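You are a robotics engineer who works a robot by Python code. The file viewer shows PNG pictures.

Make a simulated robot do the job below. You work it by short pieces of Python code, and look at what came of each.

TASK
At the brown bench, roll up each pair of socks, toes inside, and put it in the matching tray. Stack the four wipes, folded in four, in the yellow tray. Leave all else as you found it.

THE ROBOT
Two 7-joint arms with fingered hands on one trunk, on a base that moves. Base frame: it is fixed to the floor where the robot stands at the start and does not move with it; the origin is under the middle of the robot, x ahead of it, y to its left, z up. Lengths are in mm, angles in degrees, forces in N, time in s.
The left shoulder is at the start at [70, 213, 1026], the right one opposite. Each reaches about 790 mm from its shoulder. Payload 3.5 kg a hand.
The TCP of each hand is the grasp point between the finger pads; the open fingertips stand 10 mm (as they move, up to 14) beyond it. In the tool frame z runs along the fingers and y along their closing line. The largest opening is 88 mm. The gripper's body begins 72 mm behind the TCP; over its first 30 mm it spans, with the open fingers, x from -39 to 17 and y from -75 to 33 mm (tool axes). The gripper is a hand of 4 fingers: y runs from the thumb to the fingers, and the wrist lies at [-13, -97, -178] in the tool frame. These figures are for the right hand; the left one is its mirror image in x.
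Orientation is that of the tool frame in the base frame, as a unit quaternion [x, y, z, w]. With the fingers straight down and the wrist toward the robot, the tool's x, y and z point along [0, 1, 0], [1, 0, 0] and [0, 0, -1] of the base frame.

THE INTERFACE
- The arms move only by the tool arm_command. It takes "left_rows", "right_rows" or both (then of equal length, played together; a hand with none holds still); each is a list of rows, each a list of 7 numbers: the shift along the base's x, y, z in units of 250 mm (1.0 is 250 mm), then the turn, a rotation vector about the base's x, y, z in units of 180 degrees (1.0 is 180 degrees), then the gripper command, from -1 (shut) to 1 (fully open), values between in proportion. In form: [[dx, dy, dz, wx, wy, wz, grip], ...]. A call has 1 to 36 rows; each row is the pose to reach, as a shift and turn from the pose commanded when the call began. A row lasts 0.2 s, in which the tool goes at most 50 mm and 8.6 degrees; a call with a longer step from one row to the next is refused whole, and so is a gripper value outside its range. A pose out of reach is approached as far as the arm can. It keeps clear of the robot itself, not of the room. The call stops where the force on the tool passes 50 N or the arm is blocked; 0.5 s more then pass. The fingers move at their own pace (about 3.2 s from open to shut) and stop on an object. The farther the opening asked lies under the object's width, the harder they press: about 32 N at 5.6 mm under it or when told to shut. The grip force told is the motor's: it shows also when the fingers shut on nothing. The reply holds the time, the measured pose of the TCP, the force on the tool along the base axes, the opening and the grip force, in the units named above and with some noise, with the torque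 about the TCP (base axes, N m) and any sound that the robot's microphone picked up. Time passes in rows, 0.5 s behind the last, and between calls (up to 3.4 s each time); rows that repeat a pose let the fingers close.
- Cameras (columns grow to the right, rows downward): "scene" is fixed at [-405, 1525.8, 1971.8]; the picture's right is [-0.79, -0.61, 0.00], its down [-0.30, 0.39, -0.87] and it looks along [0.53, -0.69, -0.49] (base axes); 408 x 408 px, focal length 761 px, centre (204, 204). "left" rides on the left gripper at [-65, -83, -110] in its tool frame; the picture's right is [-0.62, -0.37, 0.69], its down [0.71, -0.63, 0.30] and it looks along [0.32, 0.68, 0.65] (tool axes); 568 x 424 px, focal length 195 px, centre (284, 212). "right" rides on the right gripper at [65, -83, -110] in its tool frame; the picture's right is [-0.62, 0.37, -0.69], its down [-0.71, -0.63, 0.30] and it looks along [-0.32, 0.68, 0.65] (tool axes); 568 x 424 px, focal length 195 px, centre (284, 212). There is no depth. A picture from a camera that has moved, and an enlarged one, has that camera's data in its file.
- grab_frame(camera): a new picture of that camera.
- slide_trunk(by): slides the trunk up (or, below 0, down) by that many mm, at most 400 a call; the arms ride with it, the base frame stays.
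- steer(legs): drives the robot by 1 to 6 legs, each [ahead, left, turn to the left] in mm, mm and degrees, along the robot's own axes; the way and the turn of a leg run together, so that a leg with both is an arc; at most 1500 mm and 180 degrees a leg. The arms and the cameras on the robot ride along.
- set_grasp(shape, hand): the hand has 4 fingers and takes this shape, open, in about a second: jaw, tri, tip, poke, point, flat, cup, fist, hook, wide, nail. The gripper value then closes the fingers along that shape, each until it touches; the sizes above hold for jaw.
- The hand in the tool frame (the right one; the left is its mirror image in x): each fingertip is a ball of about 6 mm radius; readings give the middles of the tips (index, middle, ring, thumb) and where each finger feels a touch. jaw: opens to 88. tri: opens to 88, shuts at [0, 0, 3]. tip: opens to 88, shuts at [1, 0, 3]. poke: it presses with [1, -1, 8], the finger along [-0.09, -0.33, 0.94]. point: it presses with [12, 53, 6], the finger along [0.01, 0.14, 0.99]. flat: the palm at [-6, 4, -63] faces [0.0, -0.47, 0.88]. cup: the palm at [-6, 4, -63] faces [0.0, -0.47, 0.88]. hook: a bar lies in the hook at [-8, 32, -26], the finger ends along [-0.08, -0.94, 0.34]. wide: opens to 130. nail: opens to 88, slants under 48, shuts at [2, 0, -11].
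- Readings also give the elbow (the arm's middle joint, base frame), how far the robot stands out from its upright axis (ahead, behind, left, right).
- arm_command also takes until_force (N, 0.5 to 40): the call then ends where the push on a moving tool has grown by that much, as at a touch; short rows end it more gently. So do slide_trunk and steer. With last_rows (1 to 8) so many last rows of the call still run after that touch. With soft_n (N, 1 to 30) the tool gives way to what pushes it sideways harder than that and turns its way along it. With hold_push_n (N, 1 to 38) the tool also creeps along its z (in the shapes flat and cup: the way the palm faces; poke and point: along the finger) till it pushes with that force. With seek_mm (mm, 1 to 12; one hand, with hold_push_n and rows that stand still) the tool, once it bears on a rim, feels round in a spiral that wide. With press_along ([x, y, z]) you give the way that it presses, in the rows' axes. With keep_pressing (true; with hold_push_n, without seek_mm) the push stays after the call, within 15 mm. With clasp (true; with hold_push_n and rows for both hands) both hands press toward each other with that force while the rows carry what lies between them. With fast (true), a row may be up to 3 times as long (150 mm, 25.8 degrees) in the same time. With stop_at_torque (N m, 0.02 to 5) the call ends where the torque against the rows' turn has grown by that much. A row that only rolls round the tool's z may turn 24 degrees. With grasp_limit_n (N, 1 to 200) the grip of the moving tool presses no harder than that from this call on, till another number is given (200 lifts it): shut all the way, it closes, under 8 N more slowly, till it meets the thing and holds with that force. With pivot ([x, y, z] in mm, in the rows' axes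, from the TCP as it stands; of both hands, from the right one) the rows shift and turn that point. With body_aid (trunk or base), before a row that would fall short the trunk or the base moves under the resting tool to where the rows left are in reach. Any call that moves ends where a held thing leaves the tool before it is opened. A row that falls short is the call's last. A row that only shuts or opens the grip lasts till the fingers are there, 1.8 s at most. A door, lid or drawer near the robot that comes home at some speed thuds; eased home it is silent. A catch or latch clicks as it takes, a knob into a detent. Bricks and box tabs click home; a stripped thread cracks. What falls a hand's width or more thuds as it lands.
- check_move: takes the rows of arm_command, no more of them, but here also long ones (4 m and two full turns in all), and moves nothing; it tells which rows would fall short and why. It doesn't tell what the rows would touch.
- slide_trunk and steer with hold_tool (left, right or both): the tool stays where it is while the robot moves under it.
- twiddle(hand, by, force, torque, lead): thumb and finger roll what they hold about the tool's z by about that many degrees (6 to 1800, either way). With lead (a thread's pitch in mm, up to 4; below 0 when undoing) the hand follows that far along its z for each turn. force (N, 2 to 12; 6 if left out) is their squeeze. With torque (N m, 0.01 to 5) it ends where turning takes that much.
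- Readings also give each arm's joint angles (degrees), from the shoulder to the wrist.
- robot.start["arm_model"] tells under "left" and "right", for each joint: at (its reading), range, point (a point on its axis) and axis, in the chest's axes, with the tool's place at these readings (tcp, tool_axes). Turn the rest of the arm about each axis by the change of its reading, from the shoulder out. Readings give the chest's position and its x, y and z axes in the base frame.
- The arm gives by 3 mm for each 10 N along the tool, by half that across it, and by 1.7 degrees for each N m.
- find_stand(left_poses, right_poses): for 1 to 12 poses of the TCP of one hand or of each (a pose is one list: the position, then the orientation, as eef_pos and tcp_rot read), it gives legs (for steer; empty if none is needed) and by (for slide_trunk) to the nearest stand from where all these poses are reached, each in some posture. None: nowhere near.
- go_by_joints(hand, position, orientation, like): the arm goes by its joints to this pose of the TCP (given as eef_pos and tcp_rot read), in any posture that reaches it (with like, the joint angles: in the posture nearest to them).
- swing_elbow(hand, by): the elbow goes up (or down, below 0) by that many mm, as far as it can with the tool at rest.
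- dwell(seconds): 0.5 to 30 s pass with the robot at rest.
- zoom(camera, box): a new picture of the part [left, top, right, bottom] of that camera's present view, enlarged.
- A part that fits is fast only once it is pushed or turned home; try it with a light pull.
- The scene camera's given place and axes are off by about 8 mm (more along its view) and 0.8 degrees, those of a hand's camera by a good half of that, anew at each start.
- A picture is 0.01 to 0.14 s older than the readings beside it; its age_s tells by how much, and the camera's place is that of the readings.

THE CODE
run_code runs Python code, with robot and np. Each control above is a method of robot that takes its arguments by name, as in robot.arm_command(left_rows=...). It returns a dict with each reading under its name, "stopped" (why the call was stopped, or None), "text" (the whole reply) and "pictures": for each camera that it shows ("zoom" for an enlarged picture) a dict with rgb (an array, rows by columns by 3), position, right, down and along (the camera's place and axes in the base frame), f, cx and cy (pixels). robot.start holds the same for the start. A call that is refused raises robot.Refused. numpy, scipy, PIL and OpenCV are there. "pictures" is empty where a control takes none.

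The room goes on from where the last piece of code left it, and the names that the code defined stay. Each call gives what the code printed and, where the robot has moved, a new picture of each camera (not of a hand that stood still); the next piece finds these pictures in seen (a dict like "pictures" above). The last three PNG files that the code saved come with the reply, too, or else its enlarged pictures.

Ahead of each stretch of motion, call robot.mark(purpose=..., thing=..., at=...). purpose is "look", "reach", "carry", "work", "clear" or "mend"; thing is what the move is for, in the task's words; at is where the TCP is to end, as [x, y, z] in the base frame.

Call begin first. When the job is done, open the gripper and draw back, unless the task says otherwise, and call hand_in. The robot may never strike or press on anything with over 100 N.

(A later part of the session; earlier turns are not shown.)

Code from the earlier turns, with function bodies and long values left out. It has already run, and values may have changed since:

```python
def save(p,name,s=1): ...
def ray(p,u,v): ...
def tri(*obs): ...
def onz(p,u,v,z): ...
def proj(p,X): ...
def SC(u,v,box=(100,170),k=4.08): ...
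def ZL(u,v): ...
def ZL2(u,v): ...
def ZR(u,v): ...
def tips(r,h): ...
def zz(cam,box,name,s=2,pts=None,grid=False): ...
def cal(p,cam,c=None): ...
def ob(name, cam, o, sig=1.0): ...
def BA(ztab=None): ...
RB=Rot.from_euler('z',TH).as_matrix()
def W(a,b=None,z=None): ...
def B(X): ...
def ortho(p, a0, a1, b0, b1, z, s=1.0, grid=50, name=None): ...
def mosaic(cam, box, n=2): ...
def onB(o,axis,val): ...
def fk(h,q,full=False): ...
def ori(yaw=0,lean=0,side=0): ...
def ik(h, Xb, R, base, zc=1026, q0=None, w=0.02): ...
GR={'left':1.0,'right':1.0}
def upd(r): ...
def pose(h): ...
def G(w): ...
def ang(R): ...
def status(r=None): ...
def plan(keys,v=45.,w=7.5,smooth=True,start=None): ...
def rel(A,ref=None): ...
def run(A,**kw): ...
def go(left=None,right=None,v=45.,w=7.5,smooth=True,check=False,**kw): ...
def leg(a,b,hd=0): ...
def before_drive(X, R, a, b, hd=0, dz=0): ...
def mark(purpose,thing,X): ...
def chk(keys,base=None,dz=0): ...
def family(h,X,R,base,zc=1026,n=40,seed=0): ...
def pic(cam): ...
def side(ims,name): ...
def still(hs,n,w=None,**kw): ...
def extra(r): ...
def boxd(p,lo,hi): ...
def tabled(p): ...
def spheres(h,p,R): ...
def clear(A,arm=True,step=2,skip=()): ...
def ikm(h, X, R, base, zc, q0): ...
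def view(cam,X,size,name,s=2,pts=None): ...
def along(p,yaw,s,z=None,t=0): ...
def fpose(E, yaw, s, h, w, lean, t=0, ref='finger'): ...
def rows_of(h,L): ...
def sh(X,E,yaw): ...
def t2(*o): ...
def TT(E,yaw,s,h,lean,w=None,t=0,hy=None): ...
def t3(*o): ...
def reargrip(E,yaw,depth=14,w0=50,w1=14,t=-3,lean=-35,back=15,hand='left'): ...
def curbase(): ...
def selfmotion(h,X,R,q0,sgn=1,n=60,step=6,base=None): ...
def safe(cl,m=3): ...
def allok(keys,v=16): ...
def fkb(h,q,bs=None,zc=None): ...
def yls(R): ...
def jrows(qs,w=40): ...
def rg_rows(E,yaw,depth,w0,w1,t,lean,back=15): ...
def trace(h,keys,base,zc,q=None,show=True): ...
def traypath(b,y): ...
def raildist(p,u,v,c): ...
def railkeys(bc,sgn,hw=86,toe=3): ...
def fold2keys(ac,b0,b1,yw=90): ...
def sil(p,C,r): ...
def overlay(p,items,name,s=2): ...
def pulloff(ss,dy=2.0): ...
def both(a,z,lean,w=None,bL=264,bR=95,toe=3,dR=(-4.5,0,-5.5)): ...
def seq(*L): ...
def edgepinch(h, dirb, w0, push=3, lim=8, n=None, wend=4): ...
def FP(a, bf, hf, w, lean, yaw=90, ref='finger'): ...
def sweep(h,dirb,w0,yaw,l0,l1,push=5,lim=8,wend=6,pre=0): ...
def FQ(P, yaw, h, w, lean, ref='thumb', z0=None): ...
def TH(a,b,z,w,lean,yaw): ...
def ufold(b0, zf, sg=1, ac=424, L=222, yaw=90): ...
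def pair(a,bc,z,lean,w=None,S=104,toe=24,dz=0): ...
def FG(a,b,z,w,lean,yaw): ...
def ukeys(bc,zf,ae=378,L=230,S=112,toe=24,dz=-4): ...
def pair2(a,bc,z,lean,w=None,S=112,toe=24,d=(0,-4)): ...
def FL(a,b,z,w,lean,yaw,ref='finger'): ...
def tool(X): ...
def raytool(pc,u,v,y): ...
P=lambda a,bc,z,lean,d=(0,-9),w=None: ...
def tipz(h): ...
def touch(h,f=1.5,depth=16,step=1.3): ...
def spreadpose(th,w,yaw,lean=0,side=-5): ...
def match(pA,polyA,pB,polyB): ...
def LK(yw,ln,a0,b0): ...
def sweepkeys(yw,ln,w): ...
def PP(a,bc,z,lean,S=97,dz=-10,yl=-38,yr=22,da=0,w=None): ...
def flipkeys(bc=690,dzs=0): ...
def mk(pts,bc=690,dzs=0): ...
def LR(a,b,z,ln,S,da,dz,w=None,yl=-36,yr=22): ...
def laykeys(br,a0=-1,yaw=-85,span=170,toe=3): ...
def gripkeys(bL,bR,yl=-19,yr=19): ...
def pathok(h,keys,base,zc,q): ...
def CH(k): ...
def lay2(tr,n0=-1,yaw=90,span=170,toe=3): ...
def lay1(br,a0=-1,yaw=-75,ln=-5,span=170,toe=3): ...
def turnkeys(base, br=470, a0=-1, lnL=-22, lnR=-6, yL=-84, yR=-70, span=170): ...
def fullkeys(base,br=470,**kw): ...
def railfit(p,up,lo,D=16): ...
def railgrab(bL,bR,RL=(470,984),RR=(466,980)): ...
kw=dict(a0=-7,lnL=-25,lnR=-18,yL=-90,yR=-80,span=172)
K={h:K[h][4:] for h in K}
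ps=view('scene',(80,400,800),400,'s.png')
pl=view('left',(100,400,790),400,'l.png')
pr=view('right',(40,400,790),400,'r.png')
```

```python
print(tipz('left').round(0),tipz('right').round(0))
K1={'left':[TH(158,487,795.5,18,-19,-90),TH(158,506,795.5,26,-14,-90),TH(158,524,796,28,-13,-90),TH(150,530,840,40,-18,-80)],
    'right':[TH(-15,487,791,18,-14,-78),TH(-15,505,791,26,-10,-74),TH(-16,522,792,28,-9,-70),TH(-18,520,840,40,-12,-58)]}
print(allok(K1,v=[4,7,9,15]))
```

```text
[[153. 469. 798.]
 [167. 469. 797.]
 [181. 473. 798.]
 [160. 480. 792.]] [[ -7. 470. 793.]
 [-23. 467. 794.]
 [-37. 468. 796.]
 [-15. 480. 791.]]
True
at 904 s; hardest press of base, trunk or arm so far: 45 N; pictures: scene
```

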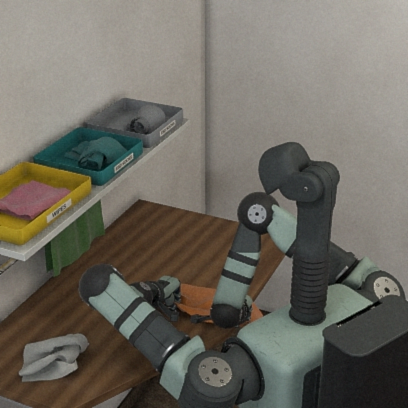

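```python
gb=(-510,425,0)
pre={'left':((-60,490,875),ori(-19,-45),70),'right':((-60,362,875),ori(19,-45),70)}
for h in K1:
    X,R=before_drive(pre[h][0],pre[h][1],*gb);K1[h]=K1[h][:4]+[(X,R,70)];print(X.round(0))
mark('clear','orange wipe',K1['left'][-1][0])
if allok(K1,v=[4,7,9,15,25]):
    go(**K1,v=[4,7,9,15,25])
status()
ps=view('scene',(80,400,800),400,'s.png')
pl=view('left',(80,410,790),400,'l.png');pr=view('right',(40,400,790),400,'r.png')
```

```text
[110. 636. 875.]
[ 50. 523. 875.]
NOT OK left hand would fall short: row 17 (row 17: joint 4, 5, 7 at its end (1 is at the shoulder); short by 10.0 mm and 2.0 degrees; the last pose is in reach with the trunk moved by 50.0 mm; with body_aid the robot looks for a place from which the rows are in reach) | right hand would fall short: row 12, 13, 14, 15, 16, 17 (row 12: joint 4, 5 at its end (1 is at the shoulder); short by 3.0 mm and 4.0 degrees; the last pose is in reach with the trunk moved by 50.0 mm; with body_aid the robot looks for a place from which the rows are in reach) {'left': {'IKerr': (14.2, 16)}, 'right': {'IKerr': (26.8, 15)}}
left [158.3 470.4 799.7] yaw/lean/side [-90.2 -24.9  -0.3] w 0.0 gf 8.2 F [-0.6, -0.7, 0.0] q [110, 12, 34, 87, -20, 0, -65] elbow [ 113.9  853.8 1106. ]
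right [-13.7 471.2 795.3] yaw/lean/side [-80.2 -17.9  -0.2] w 3.1 gf 8.5 F [1.2, 0.8, 0.5] q [125, -19, 46, 122, 82, -5, 86] elbow [ -96.5  564.3 1170. ]
t 904.1 base [-318.2  789.1] -27.9 chest z 1029.4 stopped None
at 904 s; hardest press of base, trunk or arm so far: 45 N; pictures: scene, s.png, l.png, r.png
```

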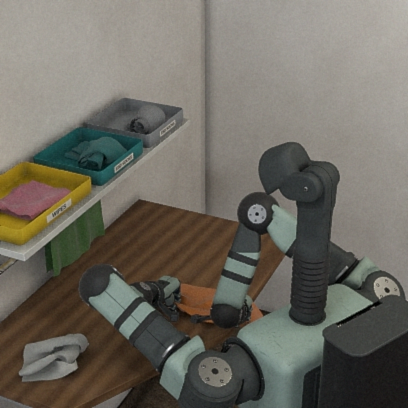

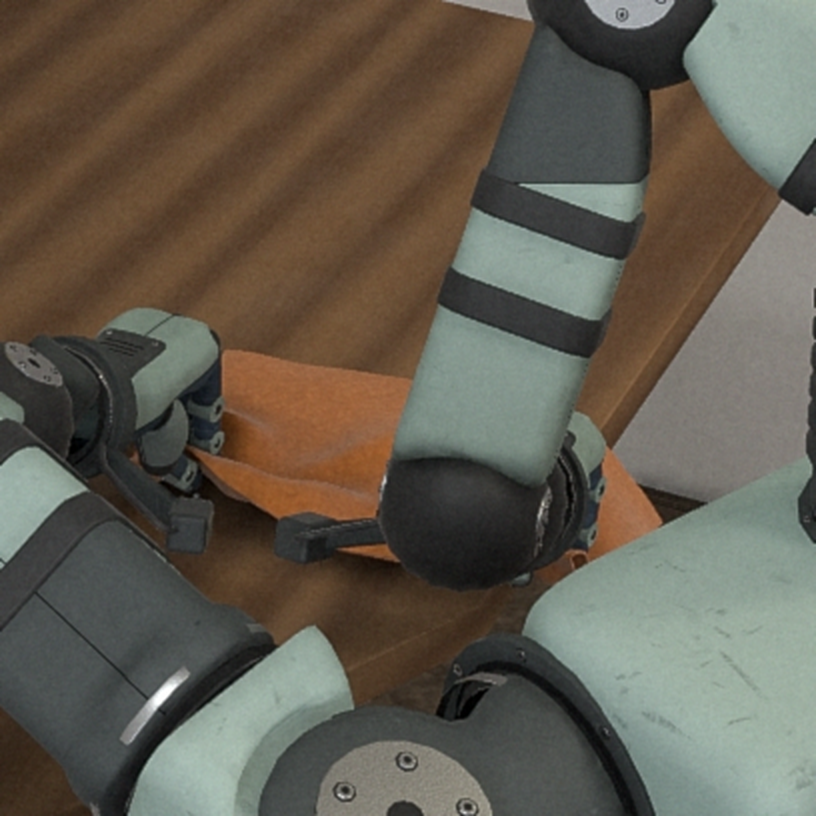

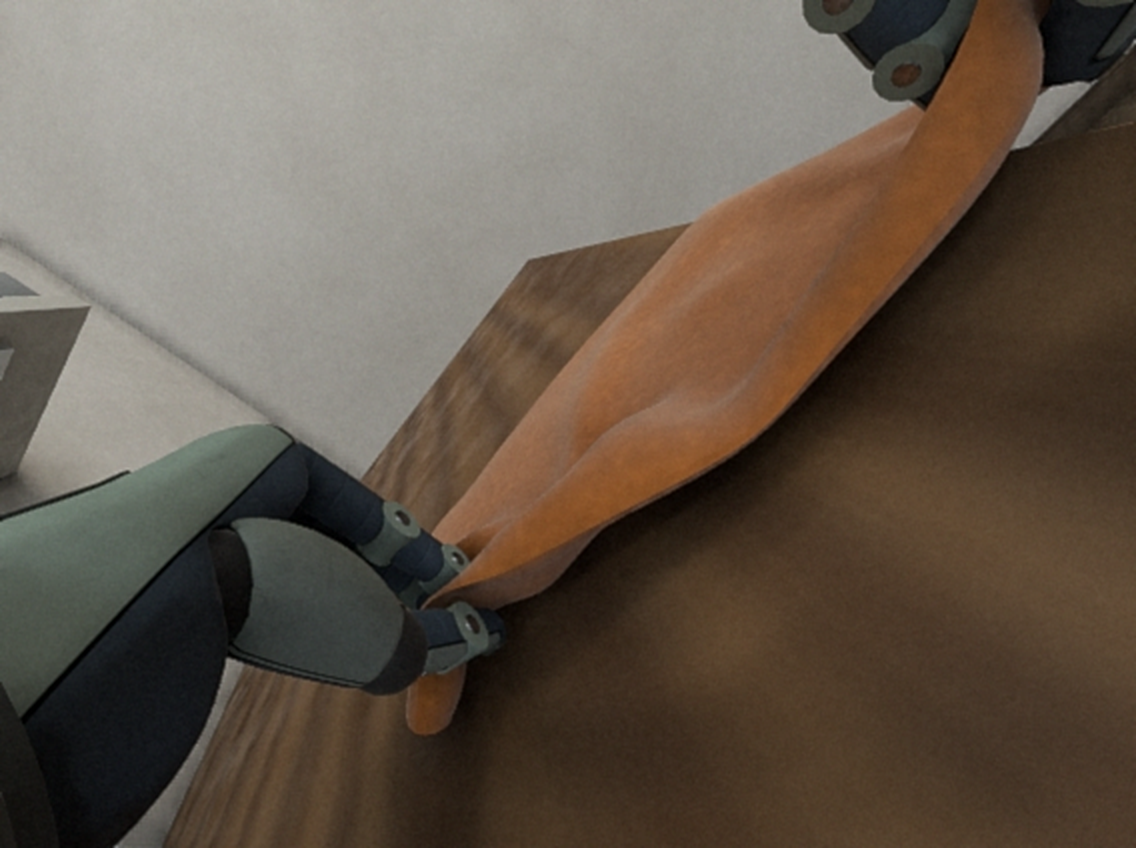

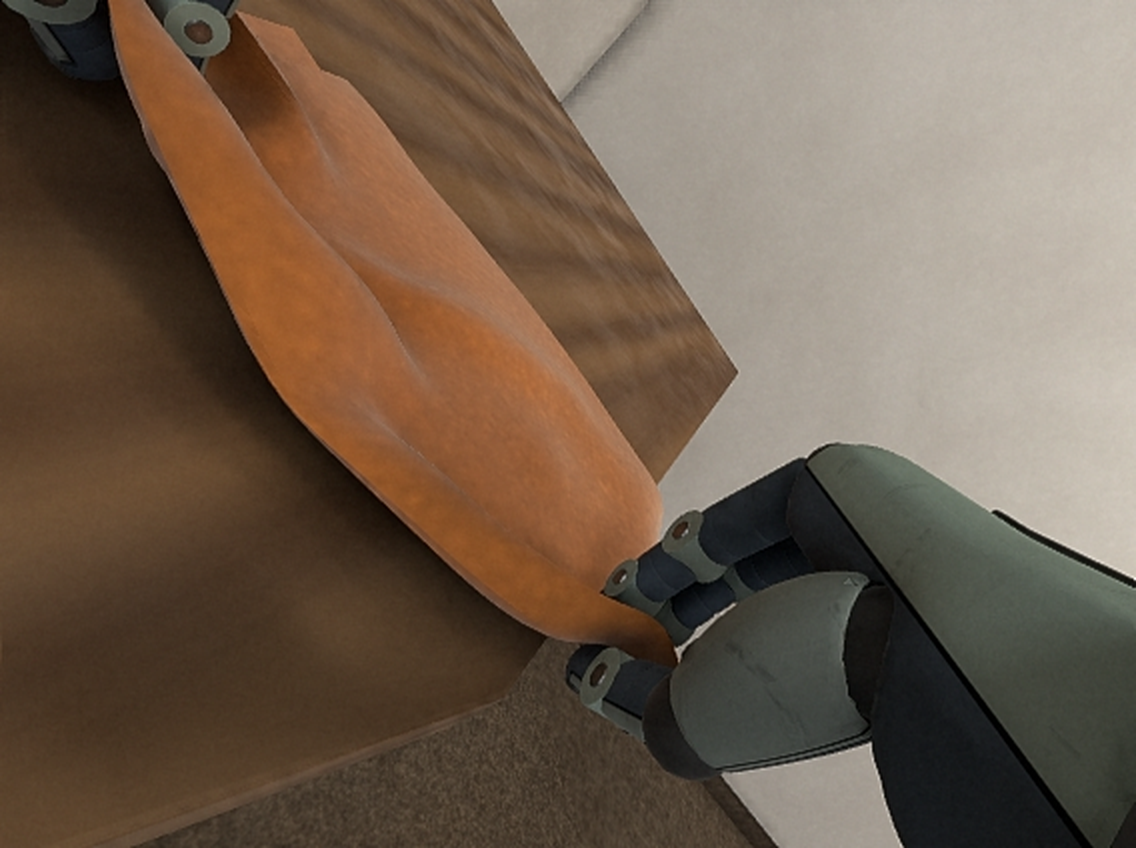

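```python
K1={h:K1[h][:4] for h in K1}
def gpath(bL,bR):
    g=gripkeys(bL,bR)
    return {'left':[((10,bL+5,865),ori(-19,-35),70),TH(-75,bL+3,810,76,-44,-19),TH(-70,bL,740,76,-50,-19)]+g['left']+[((30,bL,900),ori(-22,-30),None),((60,bL,1030),ori(-25,-30),None)],
            'right':[((10,bR-5,865),ori(19,-35),70),TH(-75,bR-3,810,76,-44,19),TH(-70,bR,740,76,-50,19)]+g['right']+[((30,bR,900),ori(22,-30),None),((60,bR,1030),ori(25,-30),None)]}
for gb in [(-500,425,0),(-540,425,0),(-580,425,0),(-540,480,0),(-540,520,-8),(-580,520,-8)]:
    Gp=gpath(480,372);A={}
    for h in Gp:
        A[h]=[K1[h][1],K1[h][3]]+[(*before_drive(k[0],k[1],*gb),k[2]) for k in Gp[h]]
    print(gb,chk(A)[:400])
```

```text
(-500, 425, 0) every row is in reach
(-540, 425, 0) every row is in reach
(-580, 425, 0) every row is in reach
(-540, 480, 0) every row is in reach
(-540, 520, -8) every row is in reach
(-580, 520, -8) every row is in reach
at 904 s; hardest press of base, trunk or arm so far: 45 N; pictures: scene
```

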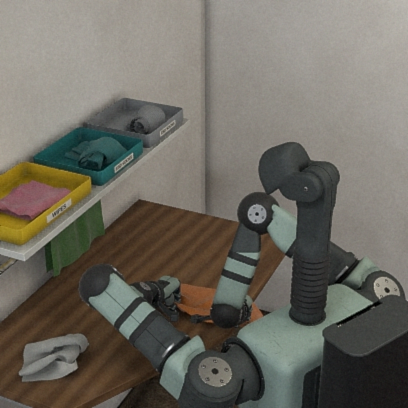

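```python
for gb in [(-540,580,-12),(-530,620,-15),(-520,660,-20),(-500,720,-25),(-560,600,-8),(-560,660,-12)]:
    Gp=gpath(480,372);A={}
    for h in Gp:
        A[h]=[K1[h][1],K1[h][3]]+[(*before_drive(k[0],k[1],*gb),k[2]) for k in Gp[h]]
    print(gb,chk(A)[:400])
```

```text
(-540, 580, -12) every row is in reach
(-530, 620, -15) left hand would fall short: row 4, 5, 6, 7, 8 (row 4: the arm would meet the robot's body; short by 26.0 mm and 4.0 degrees; another posture of the arm reaches the last pose; with body_aid the robot looks for a place from which the rows are in reach)
(-520, 660, -20) left hand would fall short: row 4, 5, 6, 7, 8, 9 (row 4: joint 5 at its end (1 is at the shoulder); short by 32.0 mm and 5.0 degrees; another posture of the arm reaches the last pose; with body_aid the robot looks for a place from which the rows are in reach)
(-500, 720, -25) left hand would fall short: row 4, 5, 6, 7, 8, 9 (row 4: the arm would meet the robot's body; short by 43.0 mm and 7.0 degrees; another posture of the arm reaches the last pose; with body_aid the robot looks for a place from which the rows are in reach)
(-560, 600, -8) every row is in reach
(-560, 660, -12) every row is in reach
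at 904 s; hardest press of base, trunk or arm so far: 45 N; pictures: scene
```

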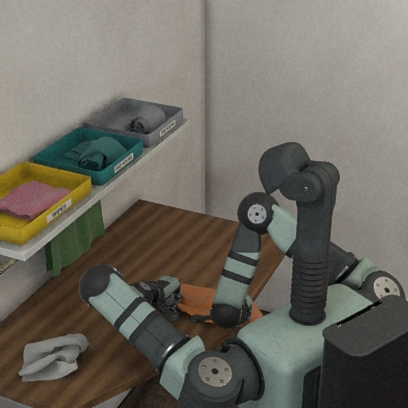

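```python
gb=(-550,530,-7);Gp=gpath(480,372)
K2={h:K1[h][:4]+[(*before_drive(Gp[h][0][0],Gp[h][0][1],*gb),70)] for h in K1}
mark('clear','orange wipe',K2['left'][-1][0])
if allok(K2,v=[4,7,9,15,25]):
    go(**K2,v=[4,7,9,15,25])
    pa_l=pic('left');pa_r=pic('right')
    mark('reach','orange wipe',Gp['left'][0][0])
    upd(robot.steer(legs=[leg(*gb)]))
status()
ps=view('scene',(80,400,800),400,'s.png')
pl=view('left',(40,420,790),360,'l.png');pr=view('right',(40,420,790),360,'r.png')
```

```text
left [ 10.3 476.3 864.9] yaw/lean/side [-19.8 -35.    0.3] w 70.6 gf 0.0 F [-0.2, -0.7, -0.1] q [123, 10, 47, 117, 41, 57, -3] elbow [-192.8  725.8 1173.1]
right [  8.9 358.7 865.1] yaw/lean/side [ 18.  -34.9   0.3] w 70.9 gf 0.0 F [0.5, 2.6, 0.6] q [127, 29, 22, 117, -20, 39, -59] elbow [-304.8  147.2 1166.8]
t 911.6 base [-551.   531.2] -7.9 chest z 1028.6 stopped None
at 912 s; hardest press of base, trunk or arm so far: 45 N; pictures: scene, right, left, s.png, l.png, r.png
```

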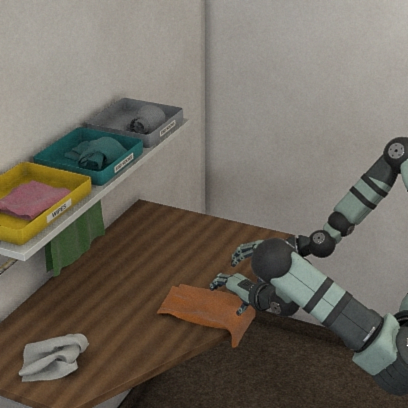

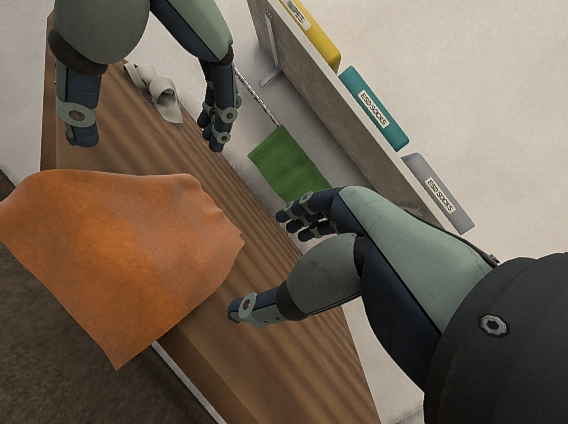

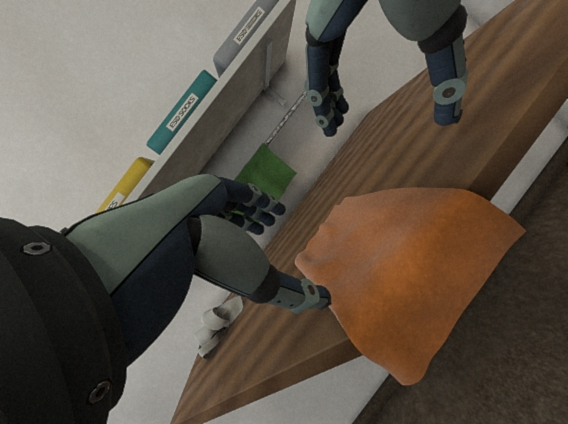

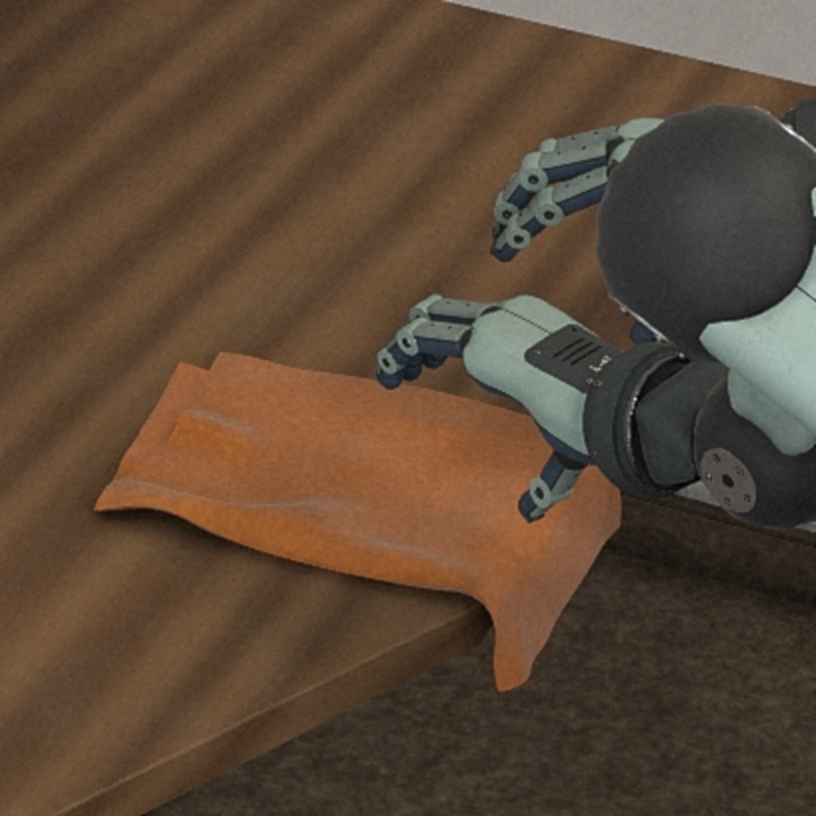

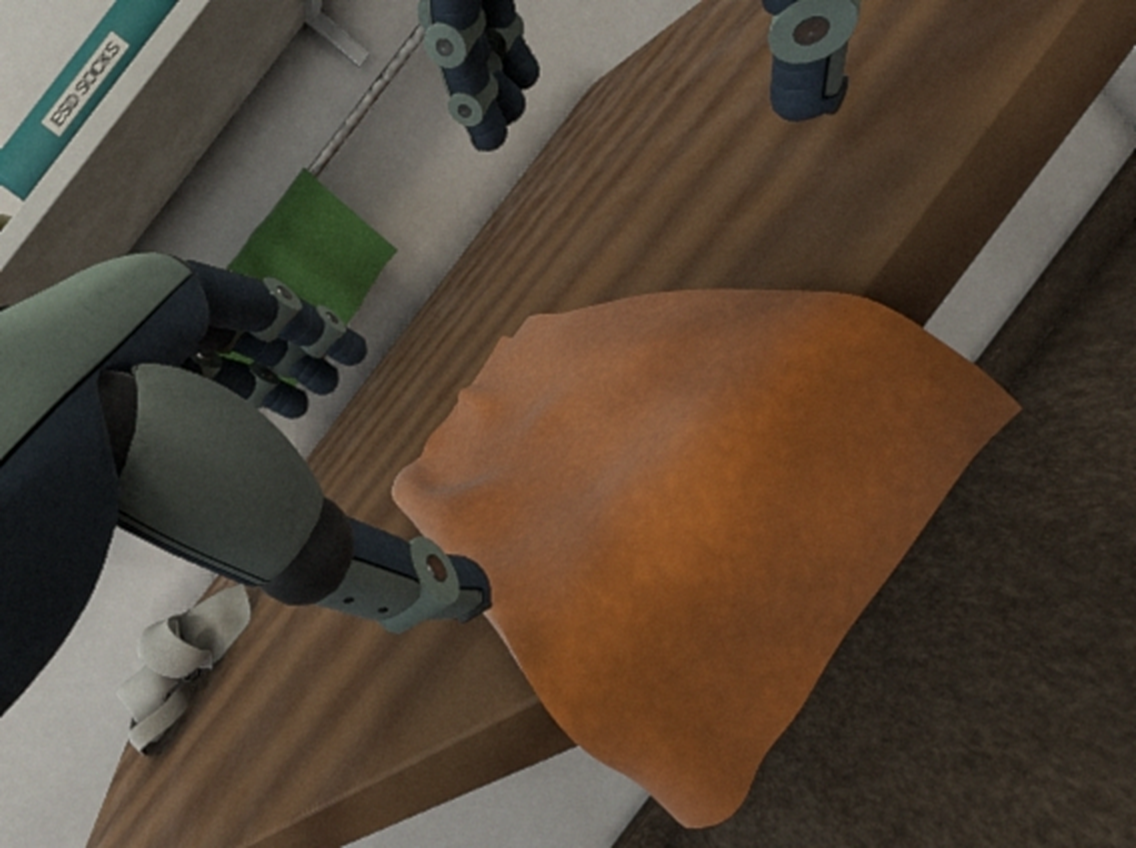

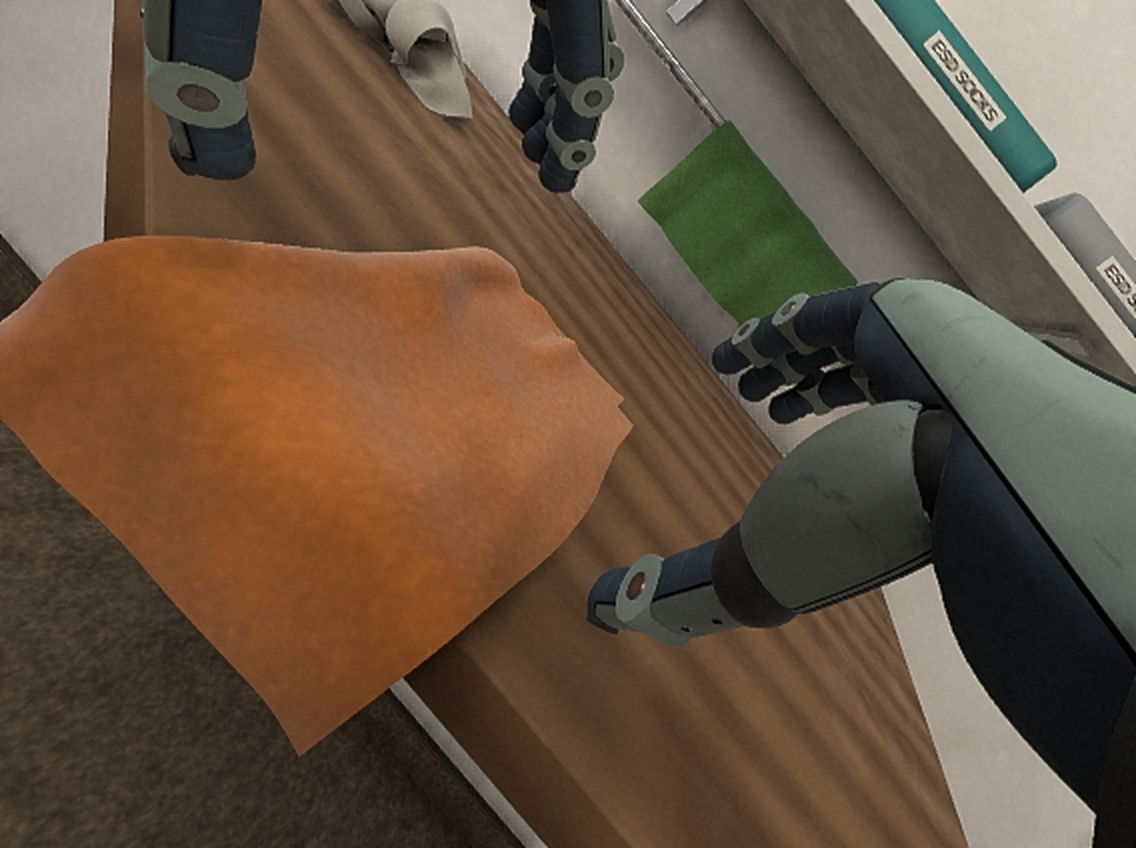

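```python
print('free',t3((pl,1021,408),(pr,301,755)))
print('ridge',t3((pl,695,827),(ps,503,690)),t3((pl,742,805),(ps,527,682)))
match(pl,[(975,455),(930,520),(880,590),(830,665),(790,725),(760,765)],pr,[(301,755),(262,698),(200,630),(110,530),(55,480),(0,415)])
print('ridge line');match(pl,[(500,635),(530,685),(560,730),(585,752),(640,785)],ps,[(380,582),(440,592),(480,600),(495,625),(496,660),(500,688)])
for uv in [(870,280),(1050,50),(540,705),(260,840)]: print('L edge',onB((pl,uv[0]/2,uv[1]/2),2,780))
for uv in [(455,645),(630,845),(148,230),(146,100)]: print('R edge',onB((pr,uv[0]/2,uv[1]/2),2,780))
print('hem at edge',onB((pr,450/2,640/2),2,787),onB((pr,570/2,535/2),2,785),onB((pl,850/2,295/2),2,787))
ortho(ps,-100,250,280,560,785,s=2.5,name='s.png')
```

```text
free (array([-22. , 365.9, 745.9]), [1.2, 1.2])
ridge (array([-14.6, 505. , 739.2]), [0.7, 0.7]) (array([-20.2, 491.9, 737.2]), [2.0, 2.0])
(975, 455) (array([-60.6, 411. , 805.5]), [0.0, 0.0]) 41
(930, 520) (array([-69.2, 428.6, 817.2]), [0.0, 0.0]) 67
(880, 590) (array([-65.7, 440. , 811.8]), [0.1, 0.1]) 78
(830, 665) (array([-53.4, 452.4, 792.1]), [0.5, 0.5]) 79
(790, 725) (array([-38.3, 466.3, 768.4]), [1.0, 1.0]) 79
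(760, 765) (array([-22.1, 479.9, 743.4]), [1.8, 1.8]) 78
ridge line
(500, 635) (array([ 35.6, 506.3, 783.7]), [0.2, 0.2]) 6
(530, 685) (array([  6.7, 505.6, 787.2]), [0.1, 0.1]) 24
(560, 730) (array([ -6.9, 506.7, 783.5]), [0.1, 0.1]) 39
(585, 752) (array([-10.7, 506.3, 777.2]), [0.1, 0.1]) 47
(640, 785) (array([-11.2, 505. , 758.1]), [0.0, 0.0]) 61
L edge [  5.2 348.8 780. ]
L edge [  3.5 262.3 780. ]
L edge [  7.4 509.  780. ]
L edge [ 83.2 651.7 780. ]
R edge [ -3.5 361.1 780. ]
R edge [ -1.2 282.4 780. ]
R edge [  5.2 514.  780. ]
R edge [ 38.  578.8 780. ]
hem at edge [-10.2 364.1 787. ] [ 61.6 358.2 785. ] [  0.  360.2 787. ]
at 912 s; hardest press of base, trunk or arm so far: 45 N; pictures: s.png
```

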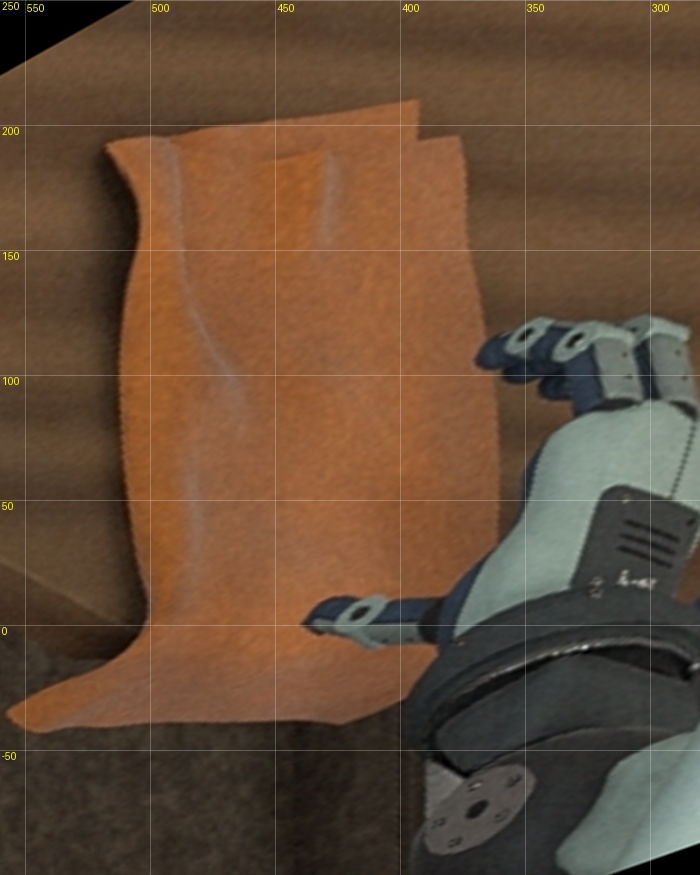

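```python
K1={'left':[TH(110,486,815,70,-33,-19),TH(135,486,797,70,-33,-19)],'right':[TH(110,392,812,70,-33,22),TH(135,392,793,70,-33,22)]}
mark('work','orange wipe',K1['left'][-1][0])
if allok(K1,v=[28,10]):
    go(**K1,v=[28,10])
    rows={h+'_rows':[[*(RB@np.array([s,0,0])/250).tolist(),0,0,0,GR[h]] for s in (0,0,0,0,0,3,7,11,15,18,18)] for h in('left','right')}
    r=upd(robot.arm_command(**rows,hold_push_n=3,press_along=[0,0,-1]))
    print(r['text'][:600])
status();print(tipz('left')[3],tipz('right')[3])
ps=view('scene',(60,430,780),300,'s.png')
pl=view('left',(20,430,790),360,'l.png');pr=view('right',(20,430,790),360,'r.png')
```

```text
time: 917.2
left_eef_pos: [663.2, 342.3, 817.6]
left_tcp_rot: [0.71, 0.645, 0.188, 0.212]
left_contact_force: [-1.7, -0.8, 3.7]
left_wrist_torque: [0.03, 0.13, 0.09]
left_width: 70.4
left_gripper_force: 0.0
left_shape: jaw
left_fingertips: [[-5.1, 40.0, 4.1], [9.7, 40.6, 2.9], [23.2, 41.0, 1.2], [0.5, -42.1, 3.3]]
left_joint angles: [108.1, 2.4, 30.3, 69.6, 8.1, 29.6, -24.5]
left_elbow: [274.0, 472.0, 1097.1]
right_eef_pos: [680.3, 273.8, 813.3]
right_tcp_rot: [0.44, 0.852, 0.252, 0.131]
right_contact_force: [0.0, 2.2, 2.3]
right_wrist_torque: [-0.26, 0.15, -0.15]
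right_width: 70.9
right_gripp
left [182.8 475.1 817.6] yaw/lean/side [-18.7 -32.9  -0.4] w 70.4 gf 0.0 F [-1.7, -0.8, 3.7] q [108, 2, 30, 70, 8, 30, -24] elbow [-166.1  690.8 1097.1]
right [183.7 404.5 813.3] yaw/lean/side [ 22.1 -33.   -0.1] w 70.9 gf 0.1 F [0.0, 2.2, 2.3] q [101, 7, 30, 57, -14, 11, -43] elbow [-221.6  251.8 1060. ]
t 917.2 base [-551.1  531. ] -7.9 chest z 1028.5 stopped None
[151.2 486.3 792. ] [152.8 391.7 787.3]
at 917 s; hardest press of base, trunk or arm so far: 45 N; pictures: scene, right, left, s.png, l.png, r.png
```

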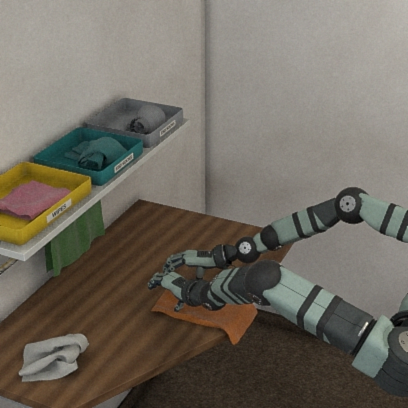

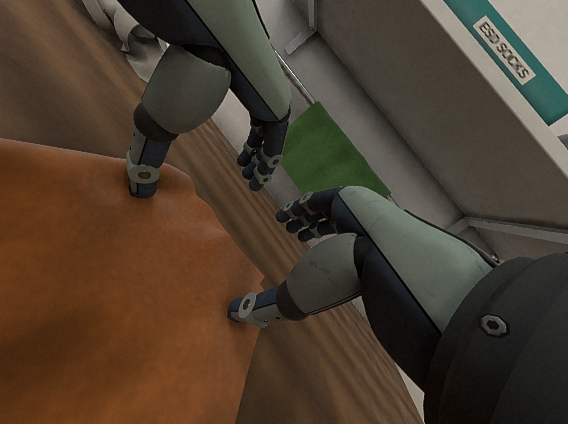

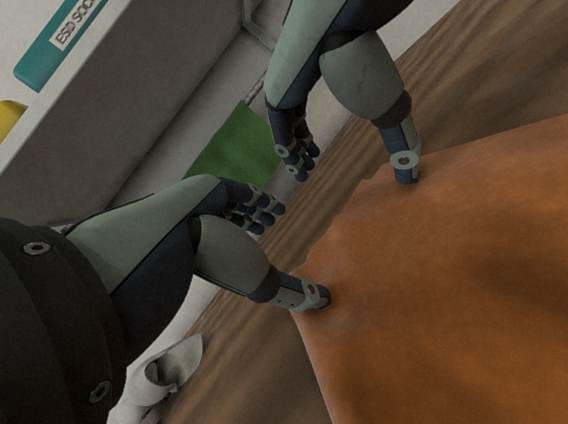

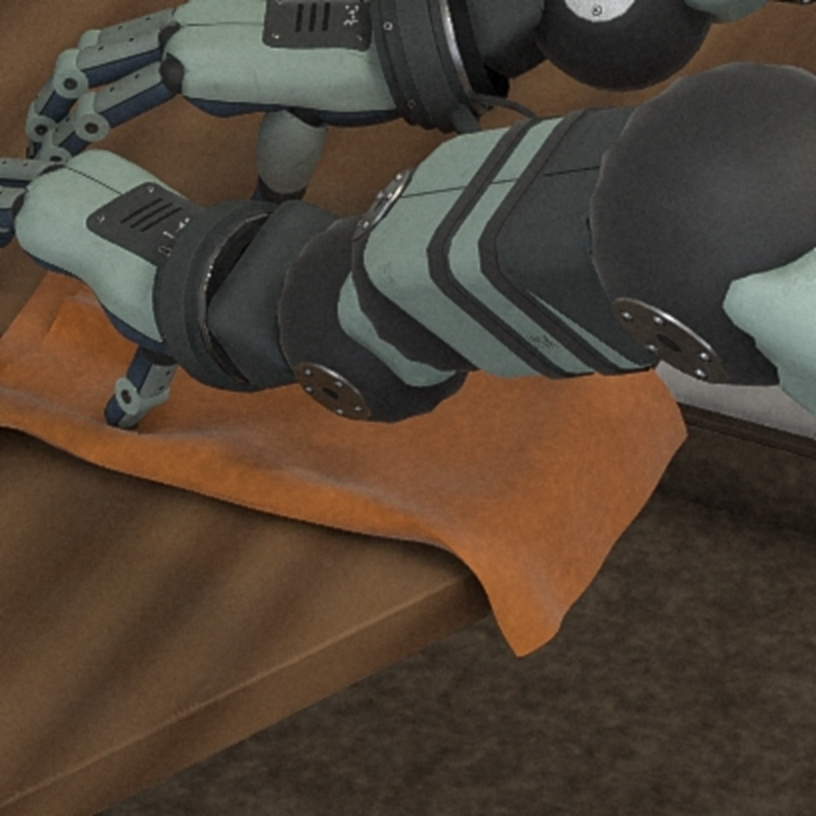

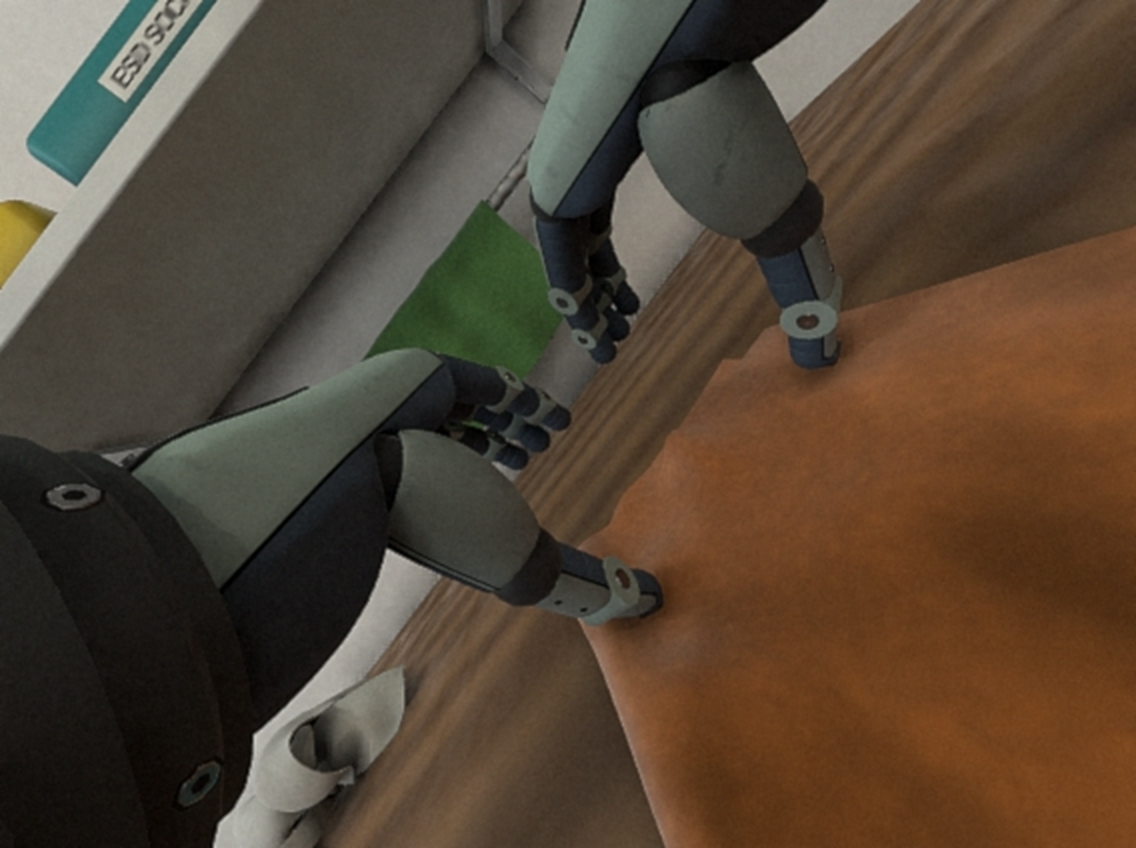

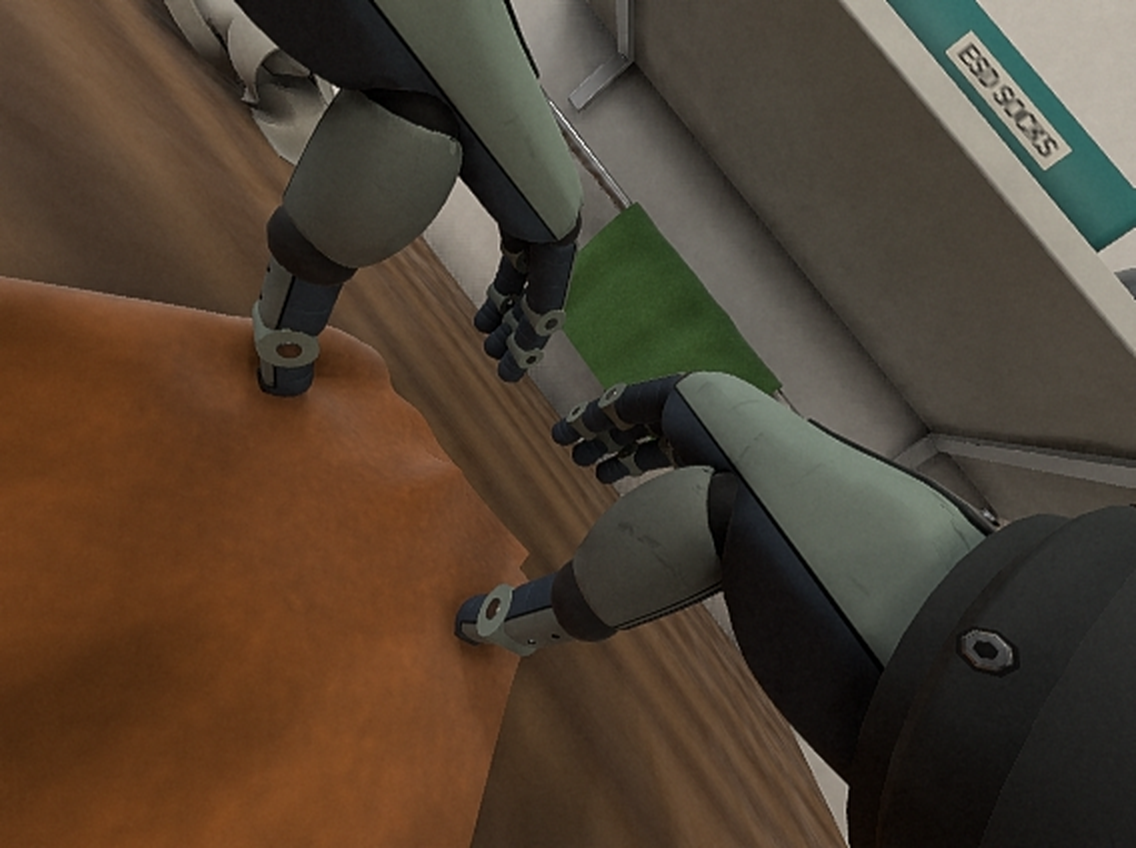

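```python
K1={'left':[TH(140,486,825,72,-34,-19),TH(-45,488,822,76,-40,-19),TH(-75,490,775,78,-48,-19),TH(-62,490,738,78,-53,-19)],
    'right':[TH(140,391,822,72,-34,21),TH(-45,388,820,76,-40,19),TH(-78,386,772,78,-48,19),TH(-68,385,734,78,-53,19)]}
mark('reach','orange wipe',K1['left'][-1][0])
if allok(K1,v=[16,34,22,14]):
    go(**K1,v=[16,34,22,14])
status();print(tipz('left').round(0),tipz('right').round(0))
ps=view('scene',(0,440,770),240,'s.png')
pl=view('left',(-15,440,770),230,'l.png');pr=view('right',(-15,430,770),230,'r.png')
```

```text
left [-37.6 482.1 775.3] yaw/lean/side [-19.8 -53.2   1. ] w 77.2 gf 0.0 F [-0.6, -0.5, -0.8] q [88, 9, 54, 112, 66, 105, 9] elbow [-157.1  717.5 1001.9]
right [-44.6 392.5 771.5] yaw/lean/side [ 18.9 -53.2   0. ] w 76.3 gf 0.1 F [0.6, 2.9, 1.3] q [81, 31, 32, 111, -82, 37, -124] elbow [-278.2  138.6  963.1]
t 920.8 base [-551.1  531. ] -7.9 chest z 1028.4 stopped None
[[-12. 467. 809.]
 [ -7. 482. 809.]
 [ -5. 495. 811.]
 [-62. 491. 737.]] [[-19. 408. 806.]
 [-14. 394. 805.]
 [-10. 379. 806.]
 [-68. 384. 734.]]
at 921 s; hardest press of base, trunk or arm so far: 45 N; pictures: scene, right, left, s.png, l.png, r.png
```

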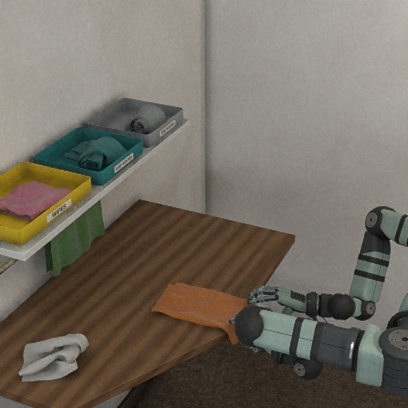

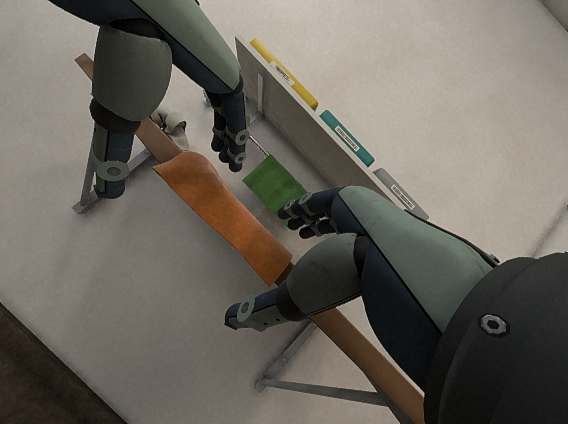

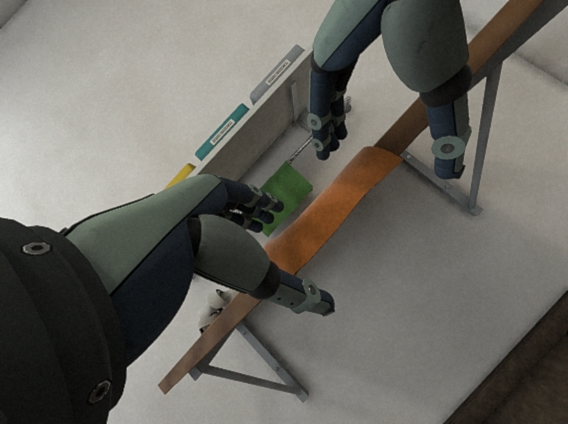

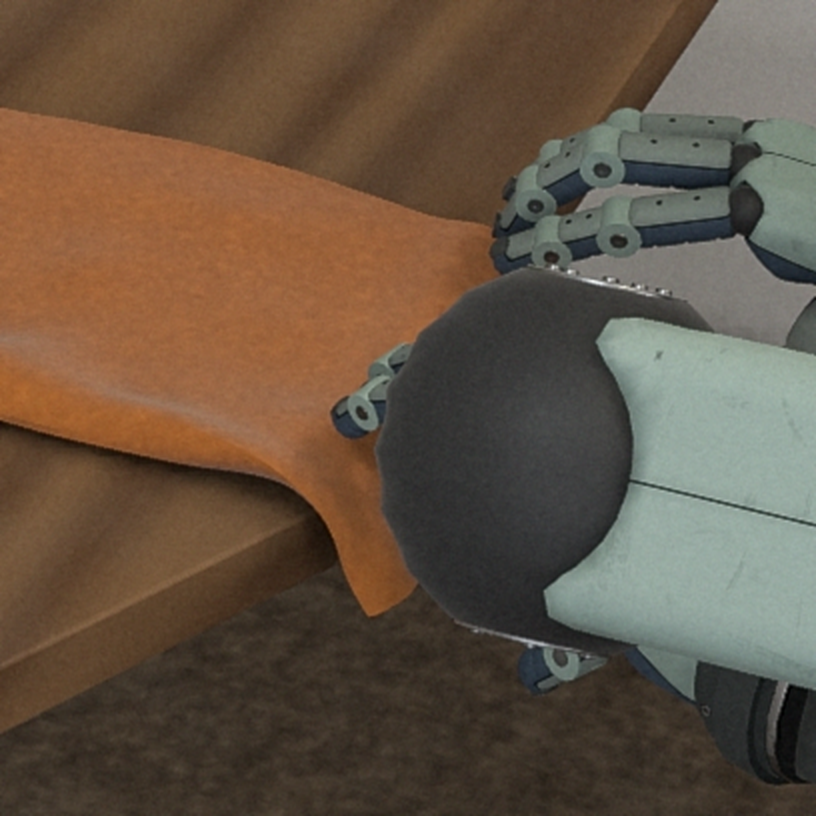

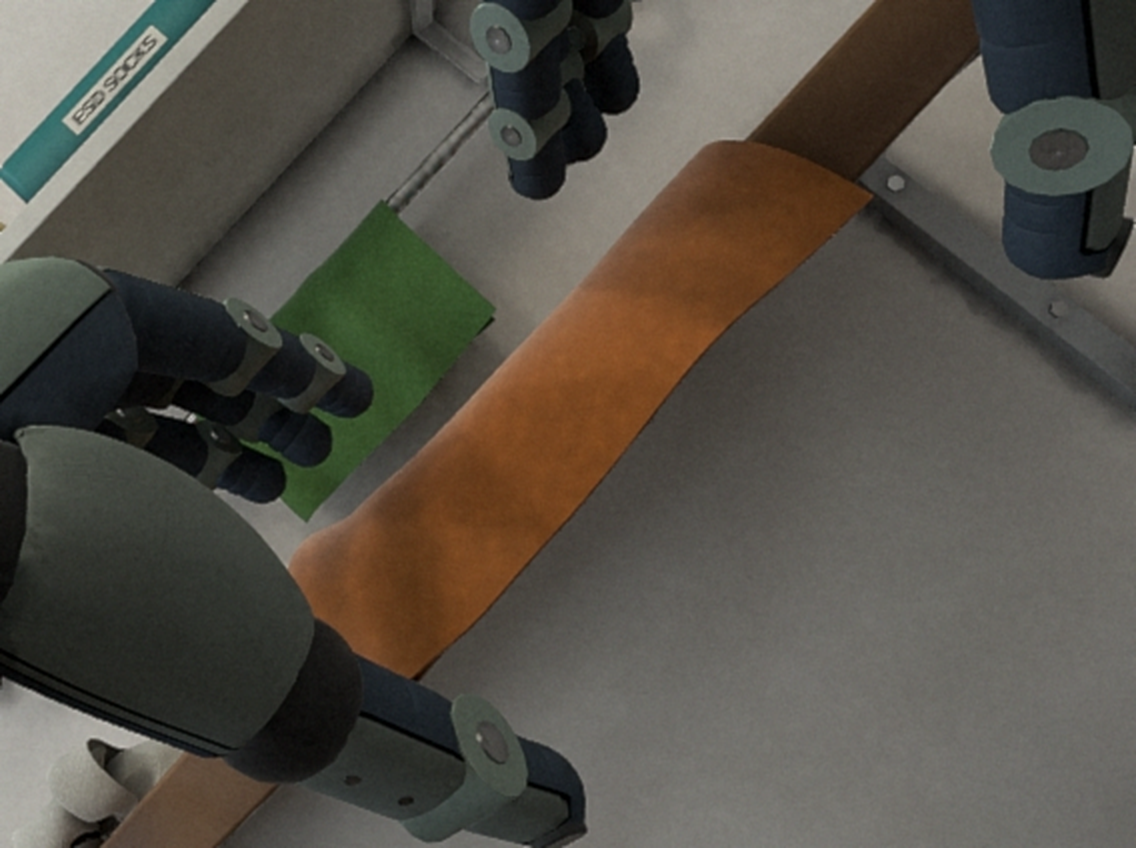

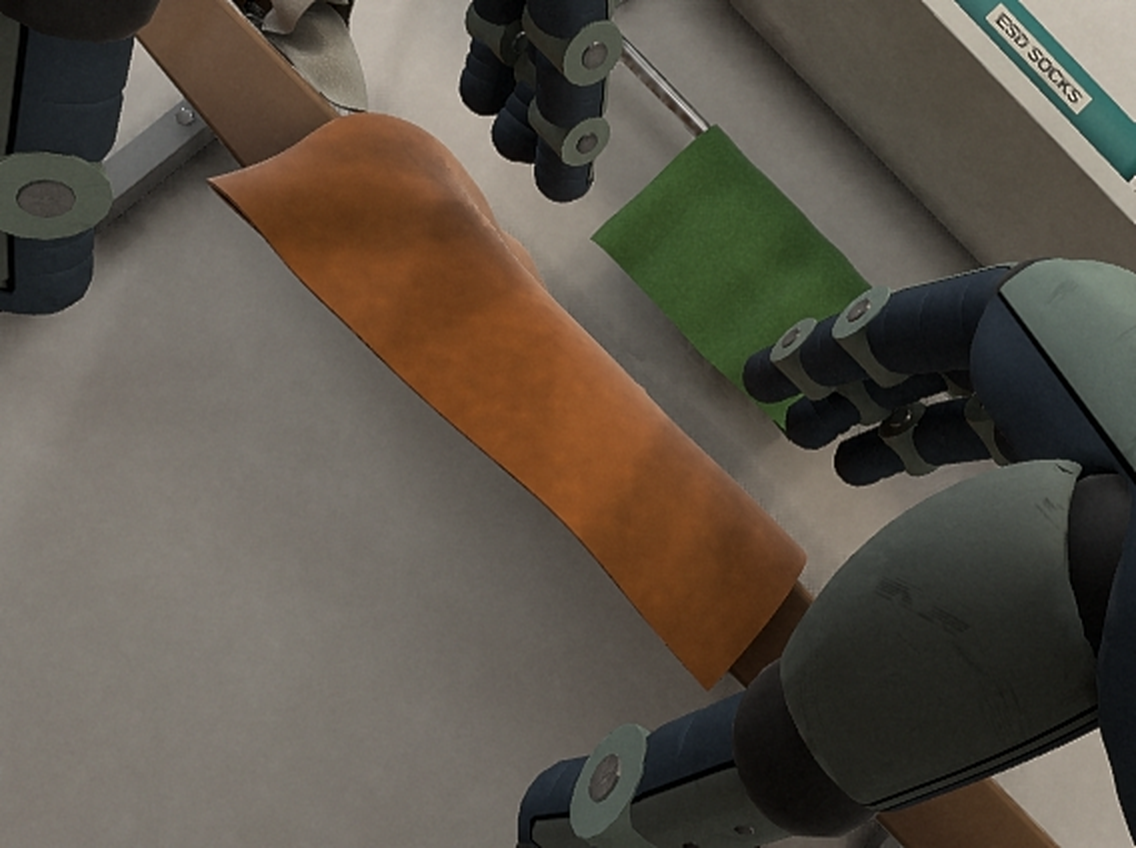

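```python
print('free',t3((pl,873,196),(pr,709,690)))
print('ridge',t3((pr,208,181),(ps,370,616)))
match(pl,[(825,243),(730,325),(650,420),(560,530),(470,630),(420,678)],pr,[(709,690),(620,590),(545,505),(450,425),(370,348),(290,272),(250,225),(208,181)])
print('hem');match(pl,[(830,172),(790,152),(750,141),(715,142)],pr,[(709,690),(750,640),(785,598),(807,560),(795,535)])
print('ridge');match(pr,[(250,165),(295,145),(335,120),(370,112)],ps,[(370,616),(345,570),(325,520),(290,488),(250,475),(200,468)])
print('table L',t3((pl,750,138),(pr,800,583)),t3((pl,855,180),(pr,730,670)))
```

```text
free (array([-36.8, 375.9, 758.1]), [1.7, 1.7])
ridge (array([-18.3, 514.2, 753.9]), [1.0, 1.0])
(825, 243) (array([-85. , 413.9, 765.3]), [0.0, 0.0]) 20
(730, 325) (array([-127.7,  445.4,  770.6]), [0.0, 0.0]) 70
(650, 420) (array([-119.6,  452.6,  769.3]), [0.0, 0.0]) 76
(560, 530) (array([-104.3,  463.1,  766.9]), [0.0, 0.0]) 79
(470, 630) (array([-76.4, 479.2, 762.9]), [0.5, 0.5]) 78
(420, 678) (array([-54.8, 492.2, 760.2]), [1.3, 1.3]) 78
hem
(830, 172) (array([-33.7, 375.9, 768.1]), [0.0, 0.0]) 21
(790, 152) (array([-30.7, 375.8, 776. ]), [0.0, 0.0]) 37
(750, 141) (array([-26.1, 376.4, 783. ]), [0.1, 0.1]) 53
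(715, 142) (array([-29.8, 382.9, 787.4]), [0.3, 0.3]) 79
ridge
(250, 165) (array([-15. , 514.1, 760.6]), [0.1, 0.1]) 6
(295, 145) (array([-10.1, 514.3, 769.6]), [0.1, 0.1]) 16
(335, 120) (array([ -6.6, 514.9, 779.3]), [0.1, 0.1]) 25
(370, 112) (array([ -1.9, 514. , 786.2]), [0.0, 0.0]) 34
table L (array([-24. , 374.6, 782.5]), [1.1, 1.1]) (array([-36.2, 375.5, 762.7]), [1.3, 1.3])
at 921 s; hardest press of base, trunk or arm so far: 45 N; pictures: none, as the robot has not moved
```

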